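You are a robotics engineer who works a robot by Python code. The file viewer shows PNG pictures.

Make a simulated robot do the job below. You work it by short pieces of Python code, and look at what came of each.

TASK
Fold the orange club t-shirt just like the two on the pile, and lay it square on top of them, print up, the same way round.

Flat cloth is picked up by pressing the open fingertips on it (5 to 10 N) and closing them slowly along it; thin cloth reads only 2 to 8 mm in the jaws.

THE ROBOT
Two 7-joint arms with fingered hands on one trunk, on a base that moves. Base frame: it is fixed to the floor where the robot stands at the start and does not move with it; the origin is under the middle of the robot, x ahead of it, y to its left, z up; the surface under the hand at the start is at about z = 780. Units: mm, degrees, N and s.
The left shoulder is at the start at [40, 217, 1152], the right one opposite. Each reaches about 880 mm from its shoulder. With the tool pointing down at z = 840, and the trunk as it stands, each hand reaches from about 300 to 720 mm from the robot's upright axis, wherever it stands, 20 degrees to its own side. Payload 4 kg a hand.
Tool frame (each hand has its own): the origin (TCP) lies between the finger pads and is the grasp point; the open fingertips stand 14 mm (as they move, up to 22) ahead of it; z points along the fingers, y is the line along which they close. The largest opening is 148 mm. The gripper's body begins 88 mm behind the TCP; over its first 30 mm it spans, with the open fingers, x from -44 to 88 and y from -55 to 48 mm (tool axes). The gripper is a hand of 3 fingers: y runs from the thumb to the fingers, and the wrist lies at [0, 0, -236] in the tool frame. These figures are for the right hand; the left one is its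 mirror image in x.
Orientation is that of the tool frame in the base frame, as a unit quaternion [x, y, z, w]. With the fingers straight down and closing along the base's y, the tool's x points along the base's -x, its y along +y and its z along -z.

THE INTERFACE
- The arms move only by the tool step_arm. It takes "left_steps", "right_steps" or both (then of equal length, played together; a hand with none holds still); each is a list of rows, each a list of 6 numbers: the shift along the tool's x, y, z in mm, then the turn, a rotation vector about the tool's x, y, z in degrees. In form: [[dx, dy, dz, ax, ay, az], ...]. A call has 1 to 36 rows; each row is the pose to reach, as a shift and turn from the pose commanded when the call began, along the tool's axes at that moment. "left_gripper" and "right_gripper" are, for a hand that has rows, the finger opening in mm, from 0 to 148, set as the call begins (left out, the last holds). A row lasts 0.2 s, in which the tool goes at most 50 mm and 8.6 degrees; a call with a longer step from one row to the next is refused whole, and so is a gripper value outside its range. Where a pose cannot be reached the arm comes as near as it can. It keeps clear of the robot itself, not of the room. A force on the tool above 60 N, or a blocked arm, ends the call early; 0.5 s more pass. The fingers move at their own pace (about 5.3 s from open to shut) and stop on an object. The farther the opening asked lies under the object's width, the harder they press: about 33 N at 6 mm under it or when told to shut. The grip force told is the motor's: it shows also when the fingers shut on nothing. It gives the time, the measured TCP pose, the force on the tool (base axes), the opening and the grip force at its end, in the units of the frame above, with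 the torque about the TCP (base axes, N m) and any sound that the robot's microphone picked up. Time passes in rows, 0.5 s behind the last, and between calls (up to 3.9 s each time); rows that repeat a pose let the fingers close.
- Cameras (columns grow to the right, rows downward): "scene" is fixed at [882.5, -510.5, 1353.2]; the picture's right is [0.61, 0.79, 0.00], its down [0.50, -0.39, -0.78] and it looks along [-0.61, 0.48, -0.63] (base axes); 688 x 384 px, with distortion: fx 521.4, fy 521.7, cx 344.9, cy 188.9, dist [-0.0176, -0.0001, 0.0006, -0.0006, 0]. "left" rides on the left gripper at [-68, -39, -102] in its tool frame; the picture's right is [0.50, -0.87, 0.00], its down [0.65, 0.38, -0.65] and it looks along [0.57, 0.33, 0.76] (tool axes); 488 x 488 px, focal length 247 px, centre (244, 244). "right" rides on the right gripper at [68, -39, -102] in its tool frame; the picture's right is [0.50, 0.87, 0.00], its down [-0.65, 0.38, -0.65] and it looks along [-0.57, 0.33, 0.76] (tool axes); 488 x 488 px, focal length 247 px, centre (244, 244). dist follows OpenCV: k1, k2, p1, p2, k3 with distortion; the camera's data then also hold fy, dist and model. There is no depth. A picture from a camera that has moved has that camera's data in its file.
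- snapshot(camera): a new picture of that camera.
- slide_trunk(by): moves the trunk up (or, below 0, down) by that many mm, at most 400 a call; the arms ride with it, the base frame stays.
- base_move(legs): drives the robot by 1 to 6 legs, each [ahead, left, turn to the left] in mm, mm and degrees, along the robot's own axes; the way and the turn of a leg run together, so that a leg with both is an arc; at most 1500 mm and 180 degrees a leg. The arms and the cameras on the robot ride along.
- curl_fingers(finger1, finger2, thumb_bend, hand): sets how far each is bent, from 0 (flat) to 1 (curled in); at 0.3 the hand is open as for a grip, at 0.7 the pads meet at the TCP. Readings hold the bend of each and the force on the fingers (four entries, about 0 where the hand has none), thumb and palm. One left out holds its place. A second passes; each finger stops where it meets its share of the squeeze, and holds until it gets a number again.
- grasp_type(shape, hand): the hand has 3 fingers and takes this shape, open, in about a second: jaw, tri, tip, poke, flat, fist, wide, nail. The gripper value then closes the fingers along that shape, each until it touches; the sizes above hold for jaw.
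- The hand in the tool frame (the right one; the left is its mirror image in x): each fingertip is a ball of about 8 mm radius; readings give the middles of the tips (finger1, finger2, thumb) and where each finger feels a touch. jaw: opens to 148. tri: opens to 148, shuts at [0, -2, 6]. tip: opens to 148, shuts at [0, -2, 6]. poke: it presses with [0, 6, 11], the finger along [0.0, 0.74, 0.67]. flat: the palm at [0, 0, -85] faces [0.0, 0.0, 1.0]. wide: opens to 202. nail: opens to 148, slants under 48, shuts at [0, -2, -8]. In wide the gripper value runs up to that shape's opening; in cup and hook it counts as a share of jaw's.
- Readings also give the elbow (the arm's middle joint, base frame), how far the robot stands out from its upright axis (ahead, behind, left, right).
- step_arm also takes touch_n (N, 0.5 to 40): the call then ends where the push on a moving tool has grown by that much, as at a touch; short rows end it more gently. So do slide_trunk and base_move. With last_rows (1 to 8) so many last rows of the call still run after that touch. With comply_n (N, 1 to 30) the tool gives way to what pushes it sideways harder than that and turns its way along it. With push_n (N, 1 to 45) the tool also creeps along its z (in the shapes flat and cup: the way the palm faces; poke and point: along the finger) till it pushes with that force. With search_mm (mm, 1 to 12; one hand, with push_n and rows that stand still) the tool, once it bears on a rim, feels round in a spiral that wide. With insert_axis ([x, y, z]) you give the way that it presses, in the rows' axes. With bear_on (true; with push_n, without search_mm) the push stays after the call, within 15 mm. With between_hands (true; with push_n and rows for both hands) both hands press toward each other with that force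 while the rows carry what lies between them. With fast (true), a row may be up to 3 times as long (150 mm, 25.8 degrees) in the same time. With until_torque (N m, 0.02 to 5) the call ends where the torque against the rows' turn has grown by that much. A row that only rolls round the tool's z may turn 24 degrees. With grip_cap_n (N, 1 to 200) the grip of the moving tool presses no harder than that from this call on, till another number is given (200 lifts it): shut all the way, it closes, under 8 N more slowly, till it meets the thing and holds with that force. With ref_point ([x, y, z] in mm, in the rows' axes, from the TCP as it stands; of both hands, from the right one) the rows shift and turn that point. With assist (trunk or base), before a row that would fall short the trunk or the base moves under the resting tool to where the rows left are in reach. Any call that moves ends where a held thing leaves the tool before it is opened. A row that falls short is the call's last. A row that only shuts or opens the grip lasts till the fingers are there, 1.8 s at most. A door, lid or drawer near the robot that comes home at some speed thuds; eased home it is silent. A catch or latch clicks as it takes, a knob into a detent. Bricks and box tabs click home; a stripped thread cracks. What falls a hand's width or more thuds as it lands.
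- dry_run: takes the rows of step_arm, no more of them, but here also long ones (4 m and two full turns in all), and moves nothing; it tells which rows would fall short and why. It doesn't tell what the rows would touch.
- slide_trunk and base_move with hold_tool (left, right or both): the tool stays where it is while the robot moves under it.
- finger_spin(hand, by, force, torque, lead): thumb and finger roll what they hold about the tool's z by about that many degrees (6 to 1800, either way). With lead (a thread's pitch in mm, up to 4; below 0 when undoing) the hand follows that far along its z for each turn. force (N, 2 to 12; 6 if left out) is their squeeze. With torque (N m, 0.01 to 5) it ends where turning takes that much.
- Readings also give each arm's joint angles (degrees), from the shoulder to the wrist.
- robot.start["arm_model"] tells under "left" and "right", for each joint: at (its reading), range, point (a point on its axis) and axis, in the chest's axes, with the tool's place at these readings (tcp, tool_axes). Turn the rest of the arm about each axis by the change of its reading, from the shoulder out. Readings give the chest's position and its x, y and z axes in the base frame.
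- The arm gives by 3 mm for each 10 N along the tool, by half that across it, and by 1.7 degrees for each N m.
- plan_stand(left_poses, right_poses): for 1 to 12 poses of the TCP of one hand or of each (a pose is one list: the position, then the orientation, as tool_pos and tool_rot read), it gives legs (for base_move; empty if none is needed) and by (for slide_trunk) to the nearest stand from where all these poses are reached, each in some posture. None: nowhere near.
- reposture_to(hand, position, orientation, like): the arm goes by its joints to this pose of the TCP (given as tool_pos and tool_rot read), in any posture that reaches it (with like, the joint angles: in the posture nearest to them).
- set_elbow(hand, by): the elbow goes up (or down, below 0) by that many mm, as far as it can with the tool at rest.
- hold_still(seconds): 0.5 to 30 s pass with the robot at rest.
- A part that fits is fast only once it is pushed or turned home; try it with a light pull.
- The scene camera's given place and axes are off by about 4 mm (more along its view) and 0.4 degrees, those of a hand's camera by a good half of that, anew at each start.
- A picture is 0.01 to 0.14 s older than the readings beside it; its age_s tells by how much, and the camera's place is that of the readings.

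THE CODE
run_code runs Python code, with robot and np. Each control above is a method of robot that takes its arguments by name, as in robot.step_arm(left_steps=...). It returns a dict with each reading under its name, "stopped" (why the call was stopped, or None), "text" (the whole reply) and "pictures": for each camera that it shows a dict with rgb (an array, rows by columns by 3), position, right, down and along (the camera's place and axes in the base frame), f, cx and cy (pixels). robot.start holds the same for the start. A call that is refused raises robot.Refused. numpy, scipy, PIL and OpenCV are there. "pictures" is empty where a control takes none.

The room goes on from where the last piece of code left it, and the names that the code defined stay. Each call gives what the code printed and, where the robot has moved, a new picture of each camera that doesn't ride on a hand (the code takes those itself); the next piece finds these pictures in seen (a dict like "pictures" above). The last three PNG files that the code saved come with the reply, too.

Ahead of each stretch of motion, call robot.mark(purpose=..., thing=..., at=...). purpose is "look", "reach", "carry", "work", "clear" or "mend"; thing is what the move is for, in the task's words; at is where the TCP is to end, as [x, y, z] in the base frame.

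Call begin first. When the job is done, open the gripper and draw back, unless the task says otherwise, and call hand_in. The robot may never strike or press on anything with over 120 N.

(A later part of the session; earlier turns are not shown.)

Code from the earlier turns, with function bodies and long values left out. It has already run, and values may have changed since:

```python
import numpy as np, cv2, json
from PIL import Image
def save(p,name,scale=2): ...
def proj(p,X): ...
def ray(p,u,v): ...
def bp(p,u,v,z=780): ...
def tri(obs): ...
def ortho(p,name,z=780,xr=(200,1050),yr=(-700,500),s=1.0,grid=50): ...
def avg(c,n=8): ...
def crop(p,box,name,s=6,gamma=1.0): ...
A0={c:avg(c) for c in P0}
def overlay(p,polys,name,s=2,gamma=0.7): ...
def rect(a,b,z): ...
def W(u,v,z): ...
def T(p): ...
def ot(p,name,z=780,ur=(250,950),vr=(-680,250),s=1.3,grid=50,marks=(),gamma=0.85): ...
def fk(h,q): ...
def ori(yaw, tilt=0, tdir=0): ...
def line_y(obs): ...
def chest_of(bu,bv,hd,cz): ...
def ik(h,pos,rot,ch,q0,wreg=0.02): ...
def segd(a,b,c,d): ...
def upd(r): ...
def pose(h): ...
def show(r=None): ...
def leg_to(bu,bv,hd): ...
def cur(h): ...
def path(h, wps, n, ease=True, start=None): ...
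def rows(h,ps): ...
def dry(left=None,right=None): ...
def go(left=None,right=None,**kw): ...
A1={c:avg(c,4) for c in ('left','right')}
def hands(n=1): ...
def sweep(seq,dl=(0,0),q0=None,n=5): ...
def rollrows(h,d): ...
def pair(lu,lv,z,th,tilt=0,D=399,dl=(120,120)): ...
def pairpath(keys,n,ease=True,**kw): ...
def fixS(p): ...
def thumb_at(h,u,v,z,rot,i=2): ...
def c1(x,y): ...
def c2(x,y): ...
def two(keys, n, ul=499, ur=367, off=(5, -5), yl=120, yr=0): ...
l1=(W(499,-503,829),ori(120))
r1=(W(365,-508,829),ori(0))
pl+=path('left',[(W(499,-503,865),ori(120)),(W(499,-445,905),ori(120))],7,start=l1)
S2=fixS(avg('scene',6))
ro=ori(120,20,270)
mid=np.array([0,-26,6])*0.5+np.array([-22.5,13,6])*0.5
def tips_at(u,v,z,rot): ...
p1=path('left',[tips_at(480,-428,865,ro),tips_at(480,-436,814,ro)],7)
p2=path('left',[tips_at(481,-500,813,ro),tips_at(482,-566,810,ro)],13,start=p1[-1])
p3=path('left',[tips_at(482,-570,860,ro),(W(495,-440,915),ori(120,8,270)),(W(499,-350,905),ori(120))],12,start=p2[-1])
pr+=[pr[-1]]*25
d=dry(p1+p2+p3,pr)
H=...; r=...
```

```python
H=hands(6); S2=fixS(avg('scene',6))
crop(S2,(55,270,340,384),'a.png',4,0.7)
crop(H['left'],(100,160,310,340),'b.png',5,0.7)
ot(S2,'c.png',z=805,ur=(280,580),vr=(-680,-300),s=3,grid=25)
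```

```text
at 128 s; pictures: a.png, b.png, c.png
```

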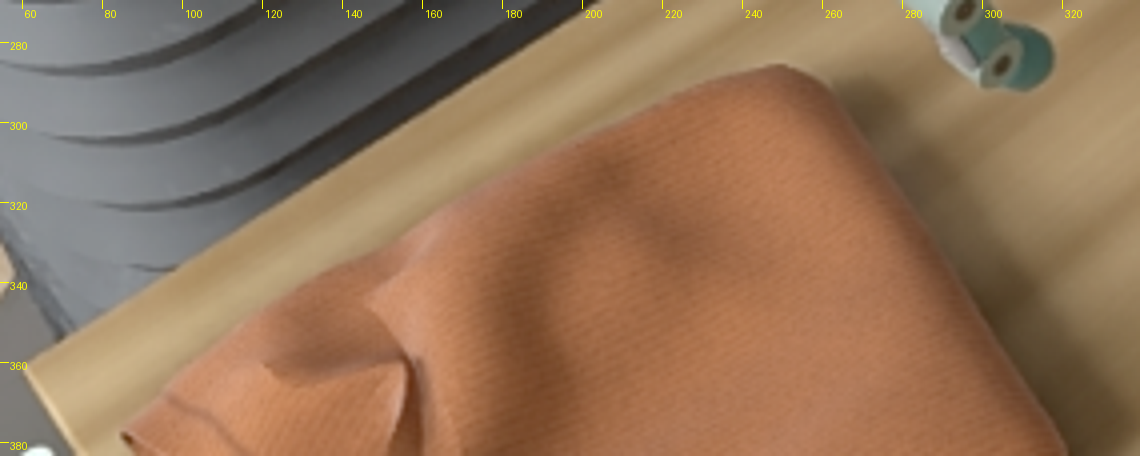

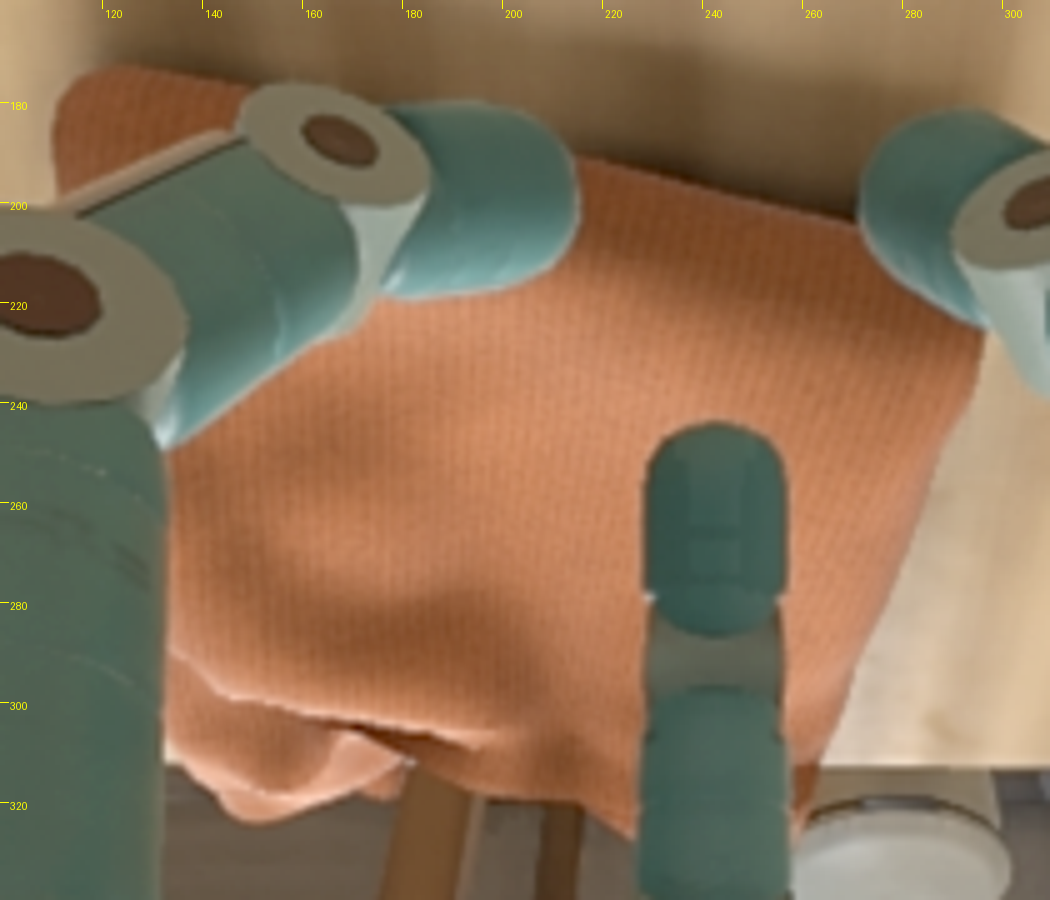

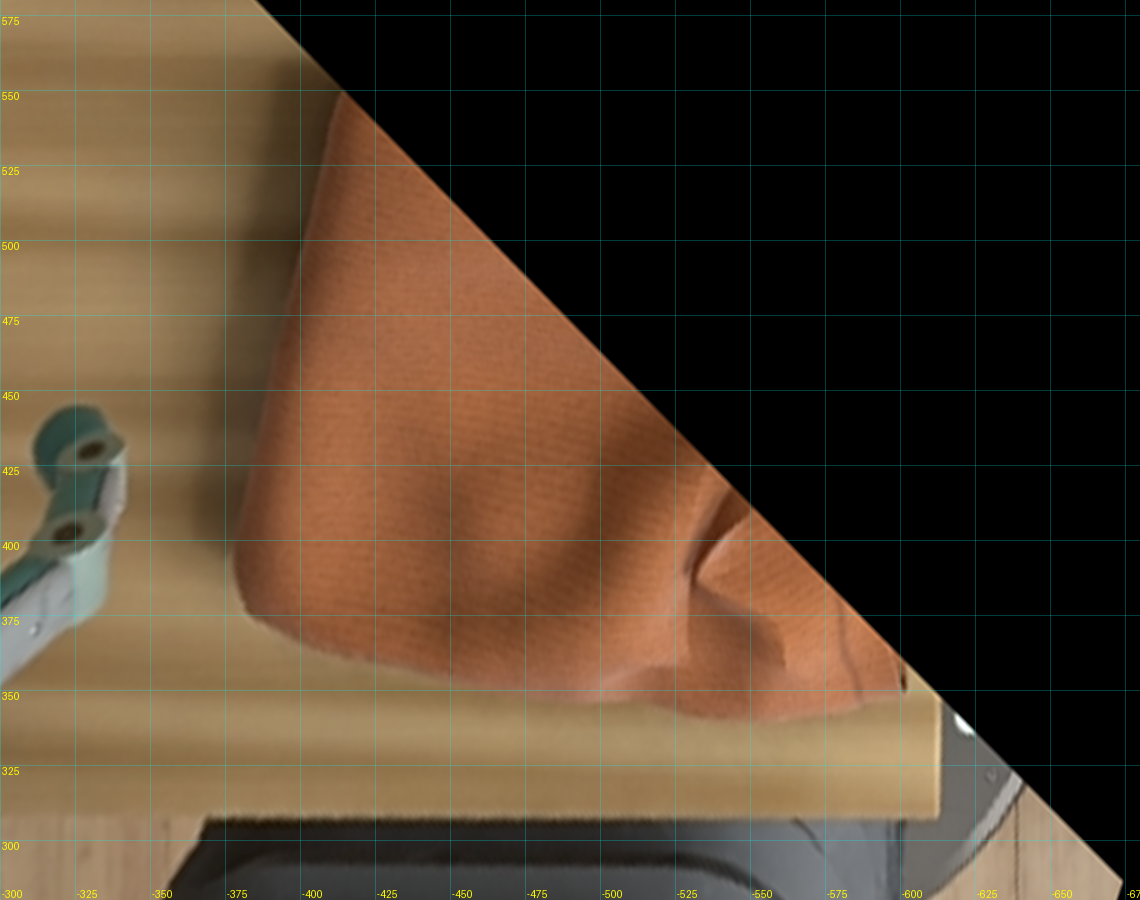

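```python
robot.mark(purpose='mend',thing='orange club t-shirt',at=list(W(385,-520,935)))
pr=path('right',[(W(385,-520,935),ori(-11))],8)
r=go(right=pr); H=hands(5)
ot(H['right'],'a.png',z=808,ur=(280,580),vr=(-690,-330),s=3,grid=25)
crop(H['right'],(40,30,400,330),'b.png',3,0.7)
```

```text
left uvz [ 499.2 -349.6  905.1] F [0.5 0.  0.2] w 34.8 grip 0.1 q [  91.   21.  -94.   88. -121.  104.   65.] elb [ 359. -104. 1162.]
right uvz [ 385.  -519.9  934.8] F [-0.2  0.6 -0.2] w 35.7 grip 0.0 q [  82.   29.  -77.  118. -136.  126.  144.] elb [ 340. -792. 1119.]
base [ -32.2 -425.3] 0.2 chest z 1155.9 t 130.6
at 131 s; pictures: scene, h.png, a.png, b.png
```

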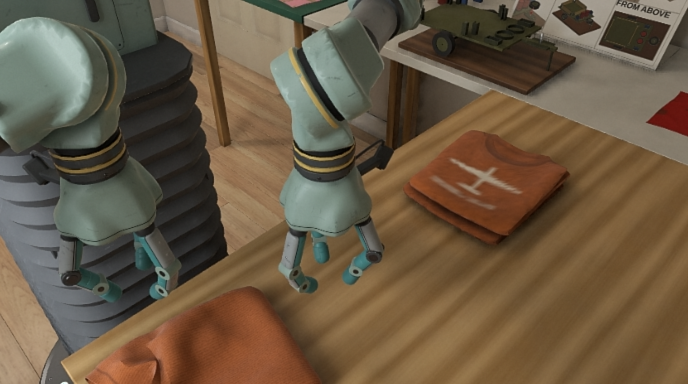

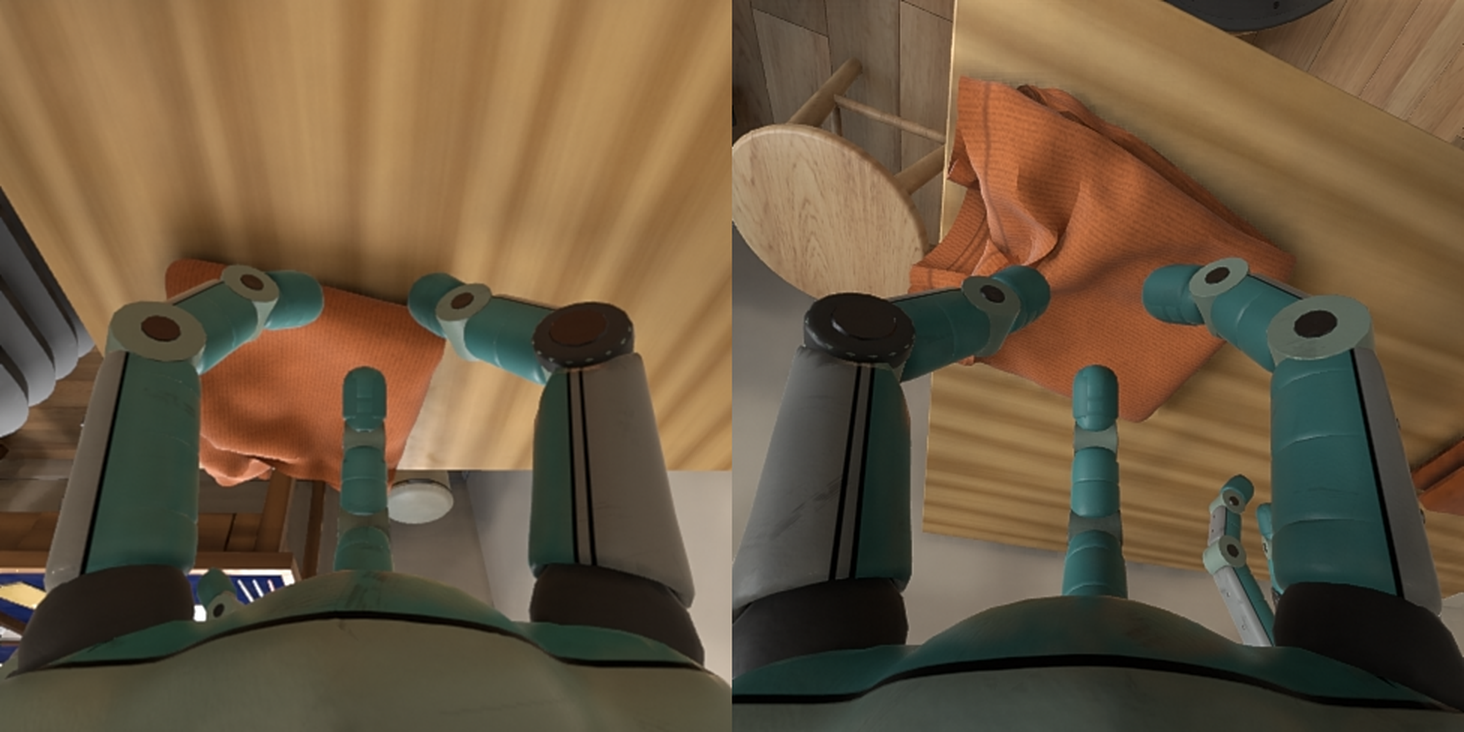

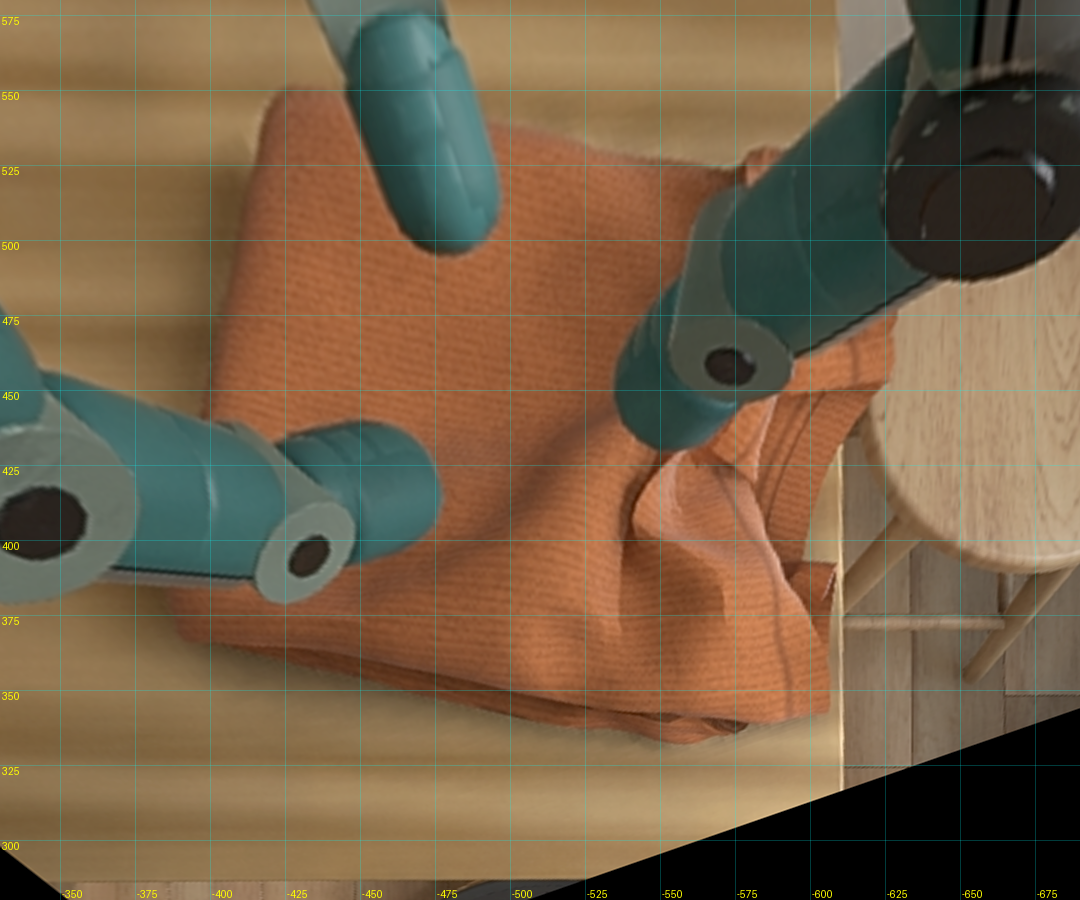

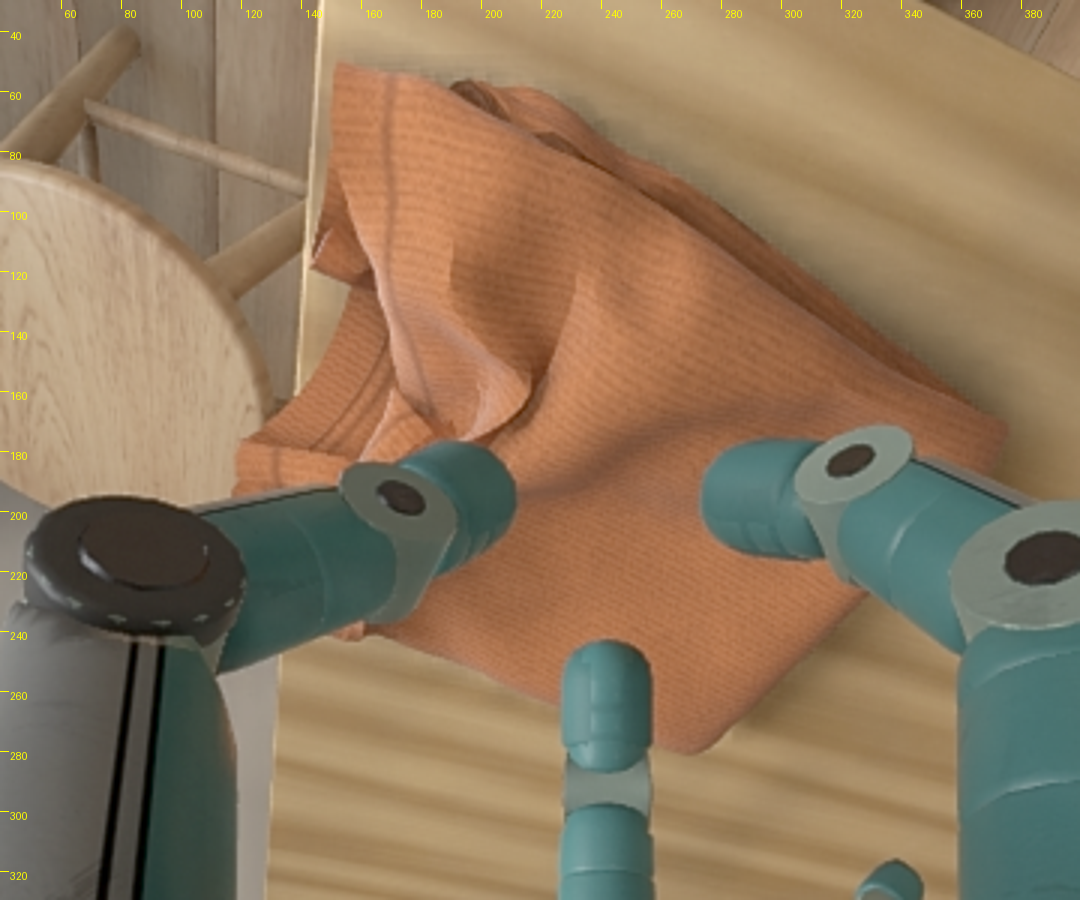

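```python
rl=ori(109,20,259)
midL=mid.copy()
pl=path('left',[(W(470,-405,860)-rl.apply(midL),rl),(W(464,-415,812)-rl.apply(midL),rl)],8)
rr=ori(49,20,79)
tp=np.array([[22.5,13,6],[-22.5,13,6],[0,-26,6]]); zz=[rr.apply(t)[2] for t in tp]; print([T(rr.apply(t)) for t in tp])
midR=tp[np.argsort(zz)[:2]].mean(0)
def rt(u,v,z): return (W(u,v,z)-rr.apply(midR),rr)
pr=path('right',[rt(420,-505,865)],8)
q1=path('right',[rt(420,-502,814)],4,start=pr[-1])
q2=path('right',[rt(410,-555,811),rt(398,-616,808)],13,start=q1[-1])
q3=path('right',[rt(397,-618,850),(W(385,-520,925),ori(-11))],10,start=q2[-1])
d=dry(pl+[(pl[-1][0]-[0,0,12],rl)]*27,pr+q1+q2+q3)
```

```text
[array([-24. ,  -5.7, -10.1]), array([ 5. , 26. ,  3.2]), array([ 20.2, -14.3, -10.1])]
left_steps max step 22.0 4.9
right_steps max step 21.5 9.7
every row is in reach
left fingertips at the last pose, as now bent (base frame): [[494.0, -345.0, 800.0], [514.0, -382.0, 813.0], [539.0, -347.0, 800.0]]
right fingertips at the last pose, as now bent (base frame): [[430.0, -447.0, 919.0], [476.0, -450.0, 919.0], [451.0, -487.0, 919.0]]
at 131 s; pictures: scene
```

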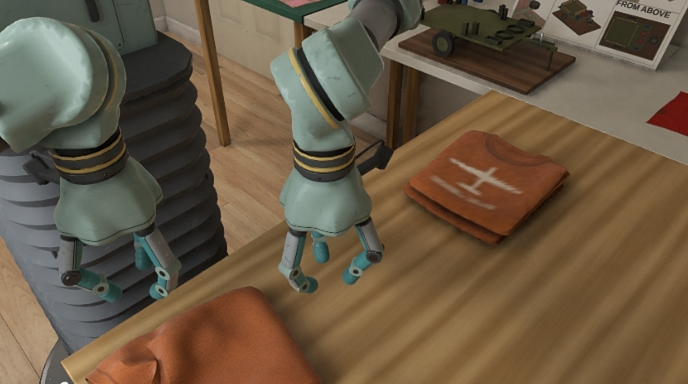

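```python
pl=path('left',[(W(484,-408,860)-rl.apply(midL),rl),(W(478,-418,808)-rl.apply(midL),rl)],10)
pr=path('right',[rt(418,-510,865)],10)
q1=path('right',[rt(418,-507,814)],4,start=pr[-1])
q2=path('right',[rt(409,-557,811),rt(398,-616,808)],13,start=q1[-1])
q3=path('right',[rt(397,-618,850),(W(385,-520,925),ori(-11))],12,start=q2[-1])
d=dry(pl+[(pl[-1][0]-[0,0,10],rl)]*17,pr+q1+q2)
robot.mark(purpose='mend',thing='orange club t-shirt',at=list(q2[-1][0]))
if 'every row is in reach' in d['text']:
    r=go(pl,pr)
    r=go(left=[cur('left')]*7,push_n=4)
```

```text
left_steps max step 17.8 4.0
right_steps max step 15.2 7.8
every row is in reach
left fingertips at the last pose, as now bent (base frame): [[509.0, -346.0, 798.0], [529.0, -383.0, 811.0], [553.0, -348.0, 798.0]]
right fingertips at the last pose, as now bent (base frame): [[456.0, -554.0, 808.0], [481.0, -518.0, 822.0], [501.0, -556.0, 808.0]]
left uvz [ 476.  -427.2  818.2] F [0.8 0.6 0.2] w 34.8 grip 0.0 q [  74.   21.  -86.   87. -118.   85.   58.] elb [ 347. -106. 1062.]
right uvz [ 420.  -499.4  874.6] F [0.5 0.3 1. ] w 35.7 grip 0.0 q [  72.   37.  -77.  116. -129.   93.   90.] elb [ 305. -839. 1069.]
base [ -32.2 -425.3] 0.2 chest z 1155.9 t 133.8
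left uvz [ 476.1 -429.7  809.7] F [0.3 1.1 1.5] w 34.9 grip 0.1 q [  73.   20.  -86.   86. -118.   84.   58.] elb [ 346. -110. 1056.]
right uvz [ 419.9 -499.2  874.7] F [0.5 0.2 1.2] w 35.7 grip 0.1 q [  72.   37.  -77.  116. -129.   93.   90.] elb [ 305. -839. 1069.]
base [ -32.2 -425.3] 0.2 chest z 1155.9 t 135.6
at 136 s; pictures: scene
```

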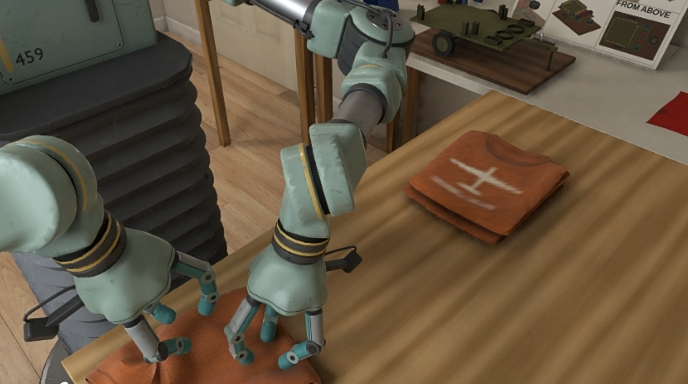

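```python
r=go(left=[cur('left')]*5,push_n=5)
r=go(right=q1+q2+q3); H=hands(5)
ot(H['right'],'a.png',z=805,ur=(280,580),vr=(-690,-330),s=3,grid=25)
crop(H['right'],(40,30,400,330),'b.png',3,0.7)
```

```text
left uvz [ 476.  -430.3  807.5] F [0.8 1.3 3.1] w 36.4 grip 0.1 q [  73.   20.  -86.   86. -118.   84.   58.] elb [ 346. -111. 1055.]
right uvz [ 419.8 -499.2  874.8] F [0.7 0.4 1. ] w 35.7 grip 0.0 q [  72.   37.  -77.  116. -129.   93.   90.] elb [ 305. -839. 1069.]
base [ -32.2 -425.3] 0.2 chest z 1155.9 t 137.0
left uvz [ 475.7 -430.3  807.6] F [0.5 0.7 3.5] w 35.5 grip 0.1 q [  73.   20.  -86.   86. -118.   84.   58.] elb [ 346. -110. 1055.]
right uvz [ 384.5 -519.5  925.1] F [-0.2 -0.1 -0.1] w 35.5 grip 0.1 q [  81.   29.  -77.  118. -138.  127.  144.] elb [ 340. -790. 1110.]
base [ -32.2 -425.3] 0.2 chest z 1155.9 t 143.3
at 143 s; pictures: scene, h.png, a.png, b.png
```

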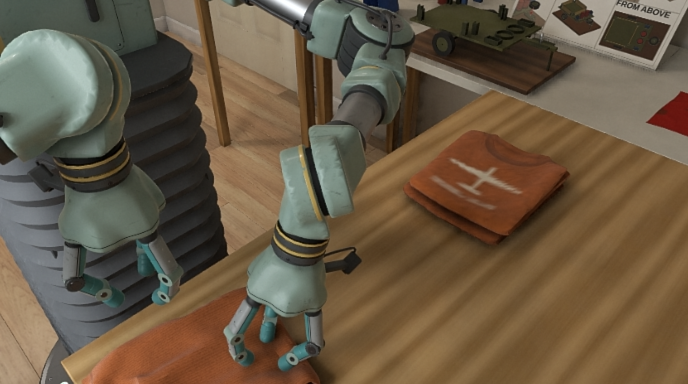

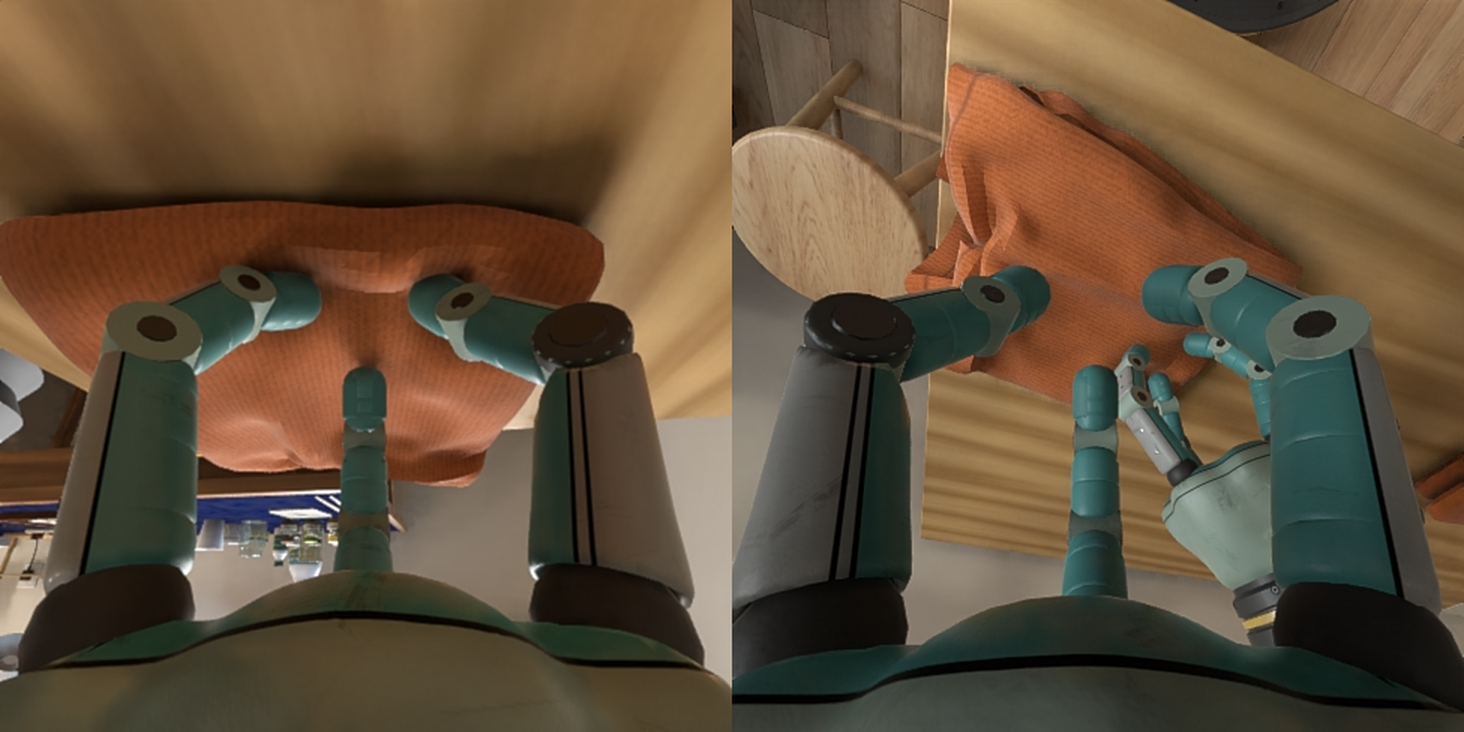

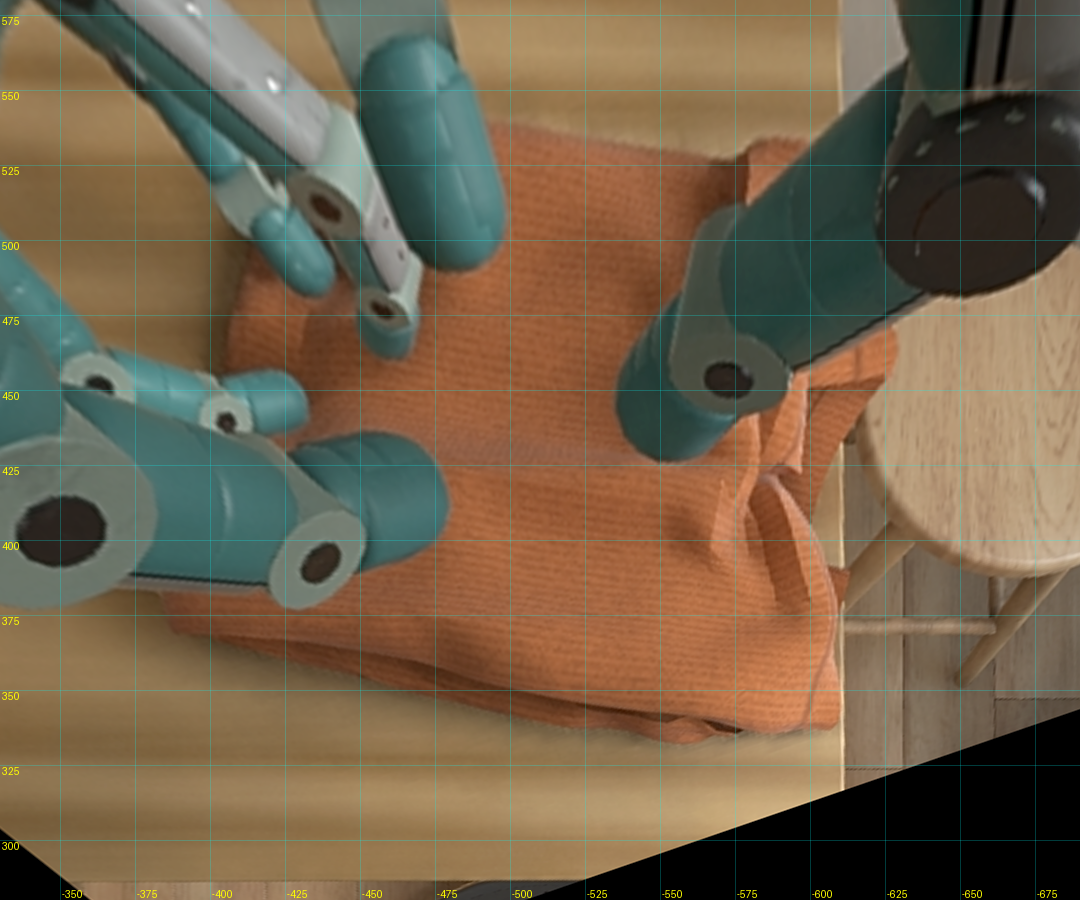

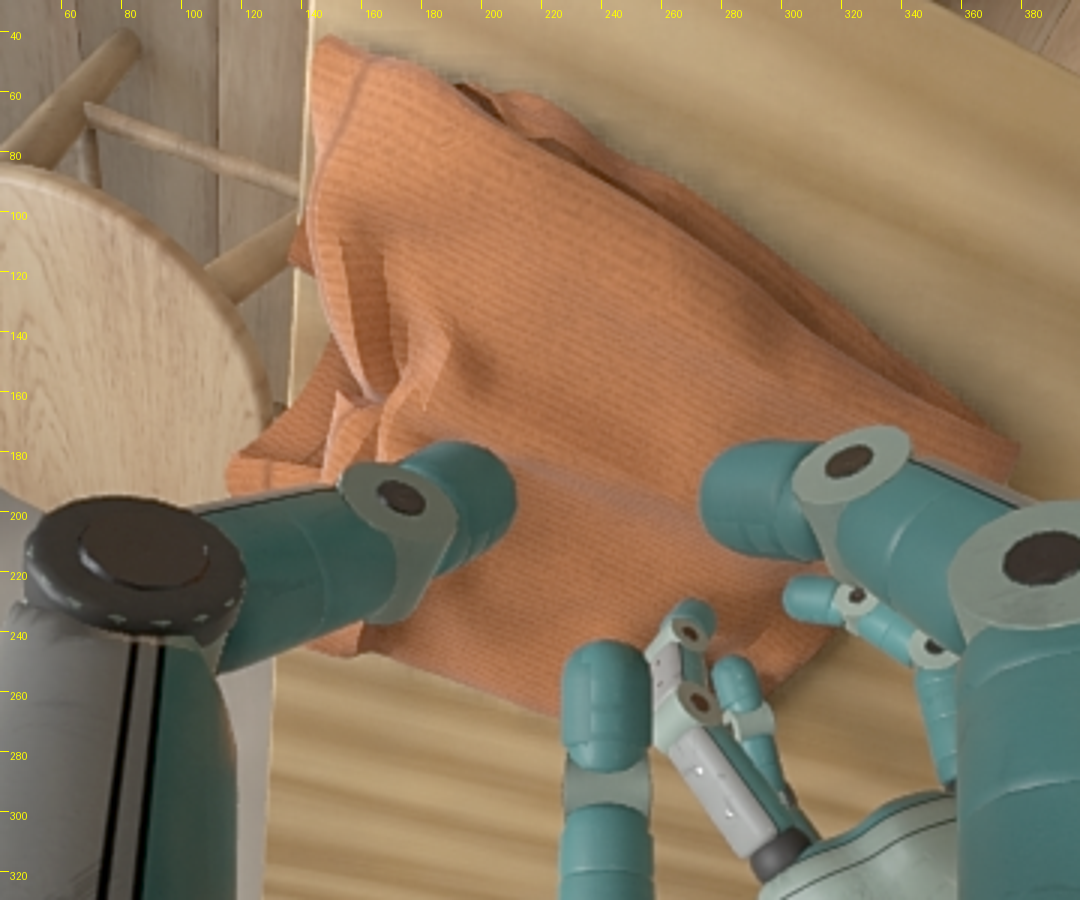

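```python
ot(H['left'],'a.png',z=794,ur=(330,590),vr=(-480,-320),s=4,grid=20)
def otp(p,z): return np.array(ot(p,None,z=z,ur=(340,610),vr=(-100,220),s=2,grid=20))
im=np.vstack([np.hstack([otp(A0['left'],808),otp(A1['right'],808)]),np.hstack([otp(fixS(A0['scene']),808),otp(A1['left'],808)])])
Image.fromarray(im).save('b.png')
```

```text
at 143 s; pictures: a.png, b.png
```

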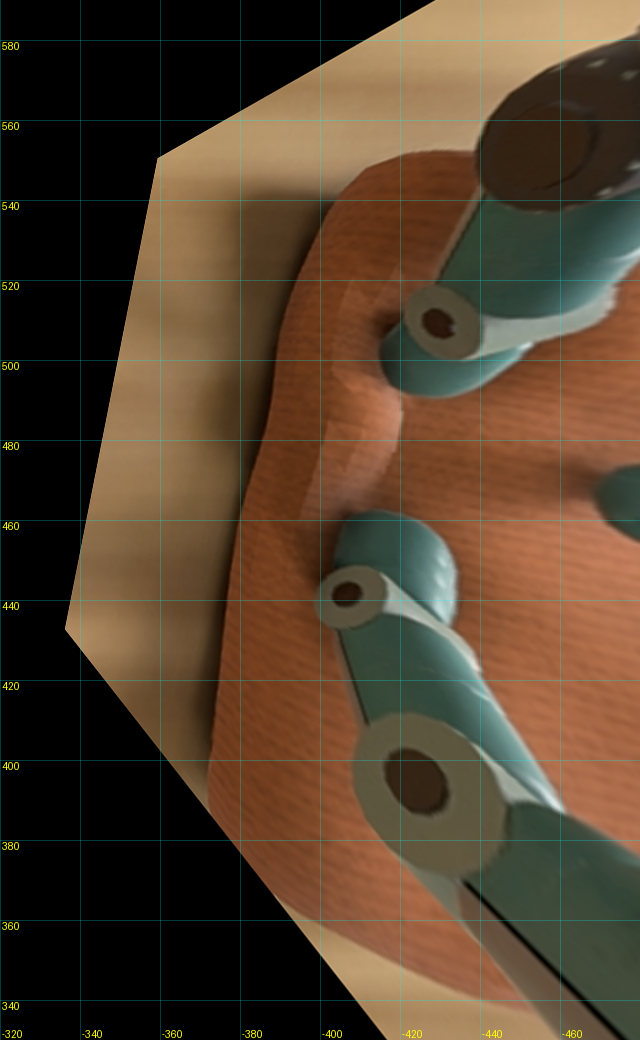

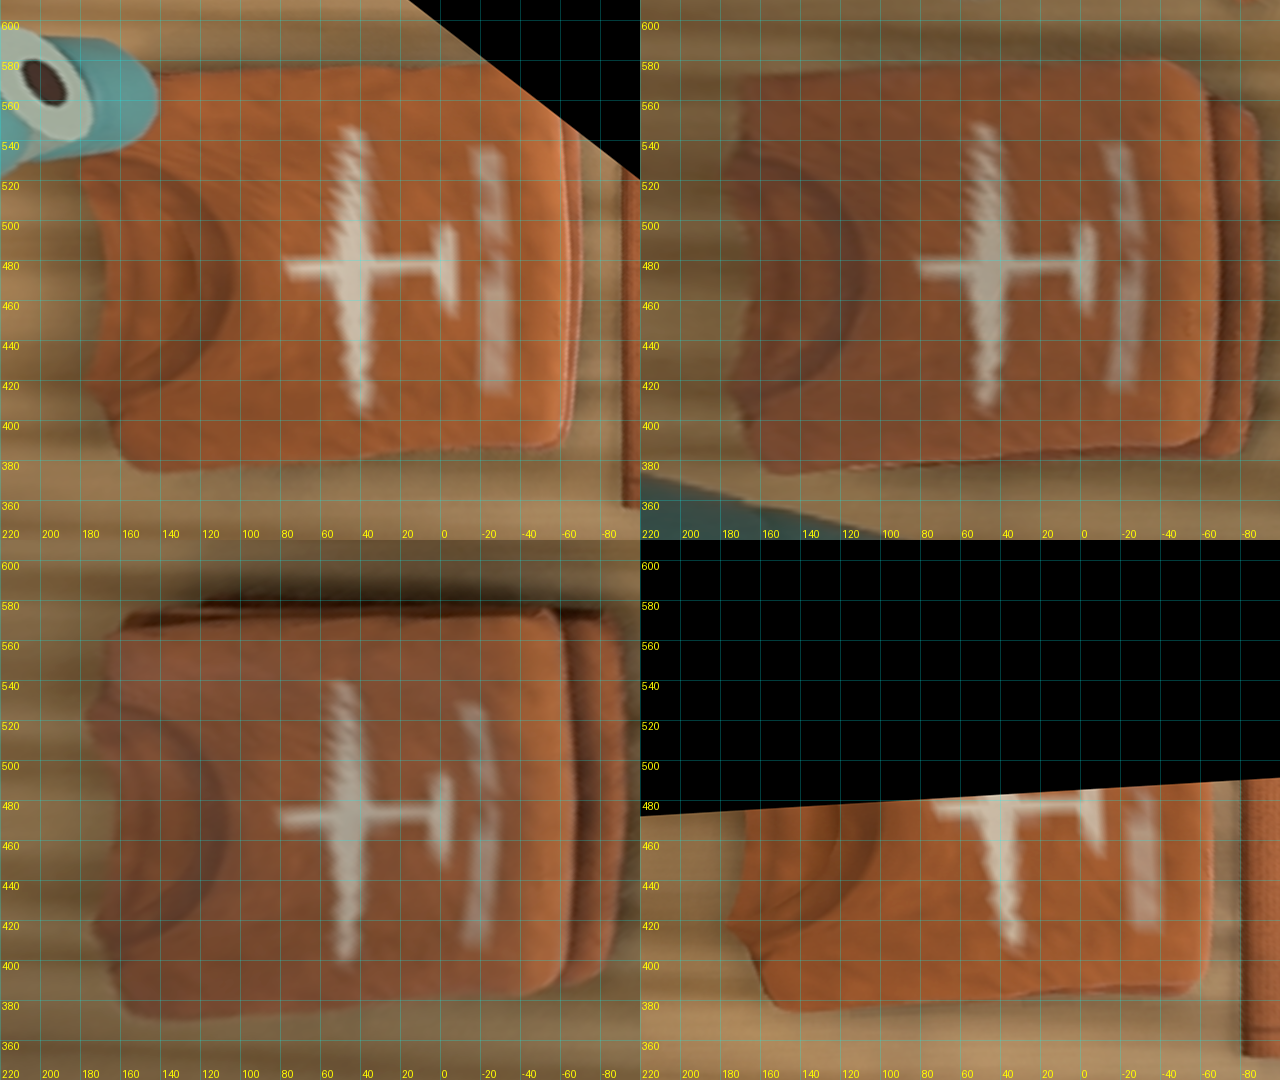

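```python
robot.mark(purpose='reach',thing='folded orange t-shirt',at=list(W(396,-374,798)))
GL=(W(526,-397,812),ori(110)); GR=(W(396,-374,812),ori(-10))
pl=path('left',[(cur('left')[0]+W(3,8,38),ori(109,14,259)),(W(526,-392,858),ori(110))],10)
pr=path('right',[(W(385,-420,895),ori(-10)),(W(396,-372,858),ori(-10))],10)
pl2=path('left',[GL],5,start=pl[-1]); pr2=path('right',[GR],5,start=pr[-1])
d=dry(pl+pl2+[(GL[0]-[0,0,15],GL[1])],pr+pr2+[(GR[0]-[0,0,15],GR[1])])
if 'every row is in reach' in d['text']:
    r=go(pl,pr,left_gripper=60,right_gripper=60); H=hands(4)
    ot(H['left'],'a.png',z=794,ur=(330,590),vr=(-480,-320),s=4,grid=20)
    ot(H['right'],'b.png',z=794,ur=(330,590),vr=(-480,-320),s=4,grid=20)
```

```text
left_steps max step 15.0 2.8
right_steps max step 20.2 0.2
every row is in reach
left fingertips at the last pose, as now bent (base frame): [[553.0, -307.0, 790.0], [574.0, -347.0, 790.0], [598.0, -310.0, 790.0]]
right fingertips at the last pose, as now bent (base frame): [[421.0, -302.0, 791.0], [467.0, -303.0, 791.0], [443.0, -341.0, 791.0]]
left uvz [ 525.8 -391.9  857.1] F [-0.2 -0.3 -0.6] w 60.1 grip 0.1 q [  87.   12.  -97.   75. -121.   98.   53.] elb [ 371. -159. 1136.]
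right uvz [ 396.  -370.6  857.7] F [-0.2  0.   0.4] w 58.9 grip 0.1 q [  75.    6.  -82.   98. -146.  121.  149.] elb [ 363. -648. 1066.]
base [ -32.2 -425.3] 0.2 chest z 1155.9 t 145.8
at 146 s; pictures: scene, h.png, a.png, b.png
```

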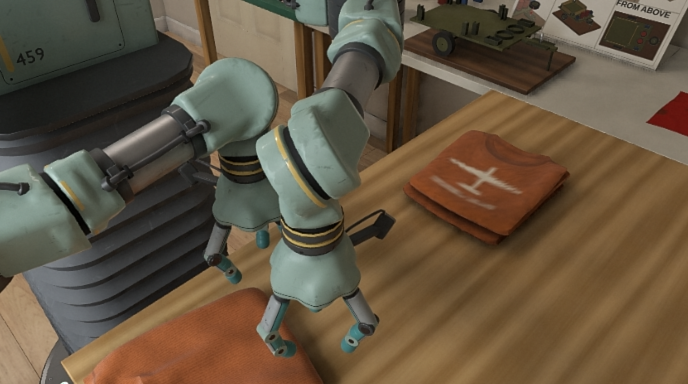

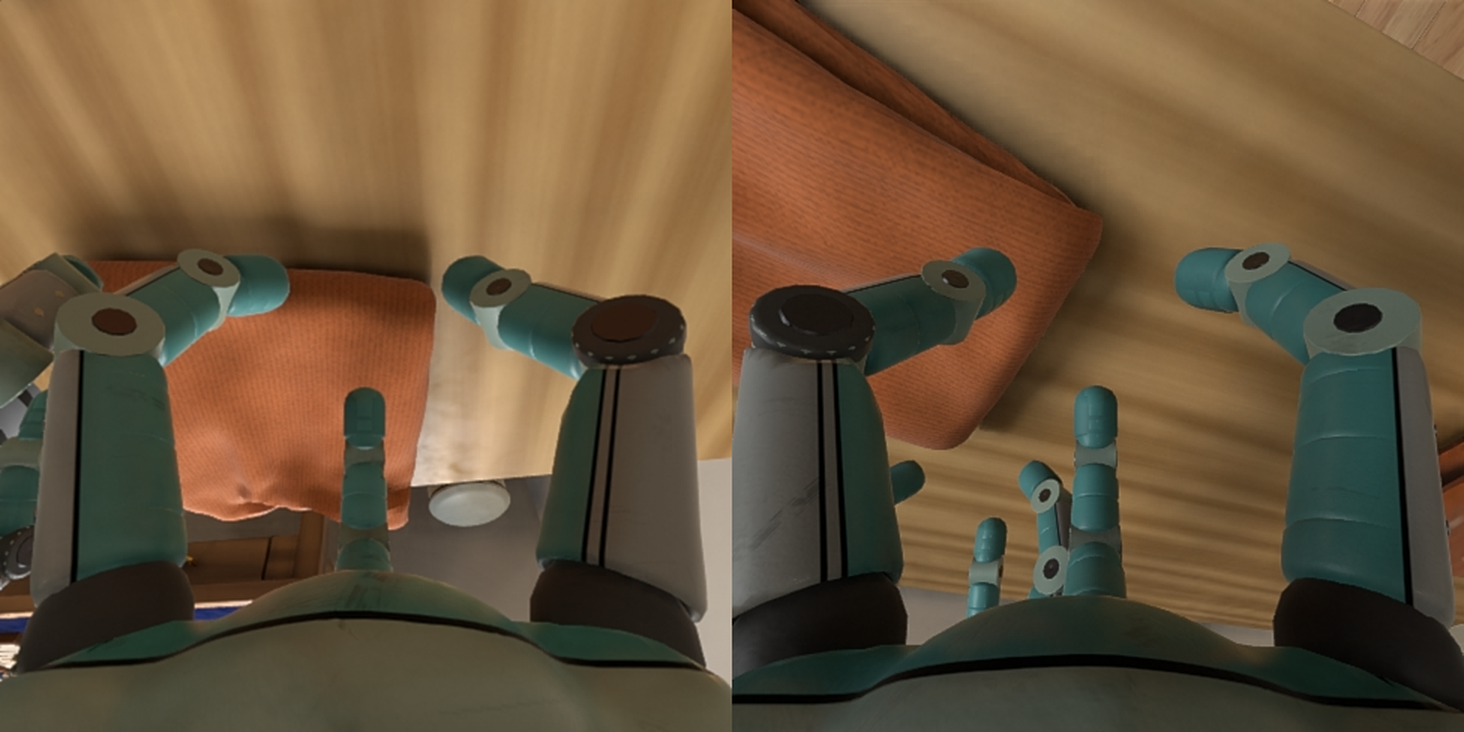

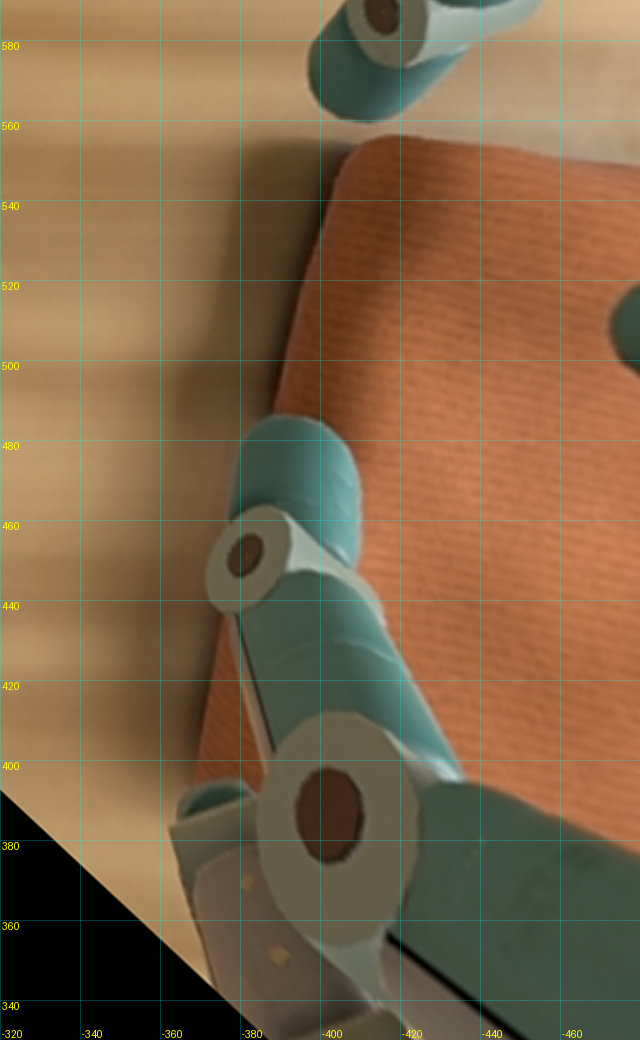

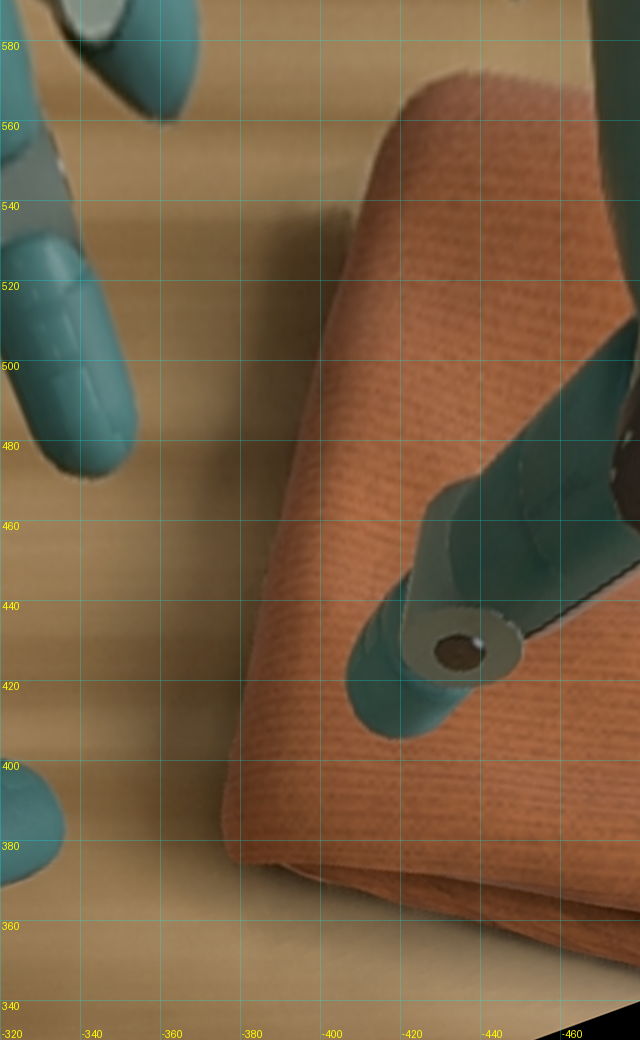

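```python
GL=(W(527,-402,808),ori(108)); GR=(W(398,-376,808),ori(-12))
pl2=path('left',[GL],5); pr2=path('right',[GR],5)
d=dry(pl2,pr2)
if 'every row is in reach' in d['text']:
    r=go(pl2,pr2); r=go([cur('left')]*7,[cur('right')]*7,push_n=8)
    Hq=hands(1); import shutil; shutil.copy('h.png','a.png')
    r=go([cur('left')]*12,[cur('right')]*12,push_n=8,left_gripper=0,right_gripper=0)
    print(r['left_fingertips'],r['right_fingertips']); H=hands(2)
```

```text
left_steps max step 12.6 0.5
right_steps max step 12.4 0.5
every row is in reach
left fingertips at the last pose, as now bent (base frame): [[545.0, -305.0, 801.0], [574.0, -364.0, 801.0], [611.0, -310.0, 800.0]]
right fingertips at the last pose, as now bent (base frame): [[414.0, -296.0, 802.0], [480.0, -300.0, 802.0], [443.0, -355.0, 802.0]]
left uvz [ 526.5 -401.6  807.3] F [0.4 0.  1.1] w 60.1 grip 0.0 q [  82.   10.  -98.   71. -122.   94.   52.] elb [ 369. -175. 1104.]
right uvz [ 397.6 -375.   807.9] F [0.1 0.4 0.6] w 58.9 grip 0.1 q [  70.    6.  -85.   96. -149.  117.  150.] elb [ 354. -651. 1033.]
base [ -32.2 -425.3] 0.2 chest z 1155.9 t 147.4
left uvz [ 526.8 -402.5  802. ] F [-0.2  0.8  7.9] w 59.8 grip 0.0 q [  82.   10.  -98.   70. -122.   93.   51.] elb [ 368. -176. 1099.]
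right uvz [ 397.6 -375.3  799.1] F [-0.1  0.7  4.3] w 60.9 grip 0.0 q [  69.    6.  -85.   95. -150.  116.  150.] elb [ 352. -650. 1028.]
base [ -32.2 -425.3] 0.2 chest z 1156.0 t 149.5
left uvz [ 526.6 -401.8  798.6] F [0.4 0.7 8.4] w 0.3 grip 33.1 q [  81.   10.  -98.   70. -122.   93.   52.] elb [ 368. -177. 1097.]
right uvz [ 398.1 -374.8  796.6] F [-0.5  0.8  7.8] w 12.8 grip 32.8 q [  69.    6.  -85.   94. -150.  116.  150.] elb [ 351. -649. 1026.]
base [ -32.2 -425.3] 0.2 chest z 1156.0 t 155.9
[[-4.4, 8.3, 6.8], [13.8, 7.2, 0.4], [-0.3, 0.7, 5.3]] [[4.3, -2.0, 5.2], [-4.4, -2.2, 5.4], [-1.0, -18.7, 1.5]]
at 156 s; pictures: scene, a.png, h.png
```

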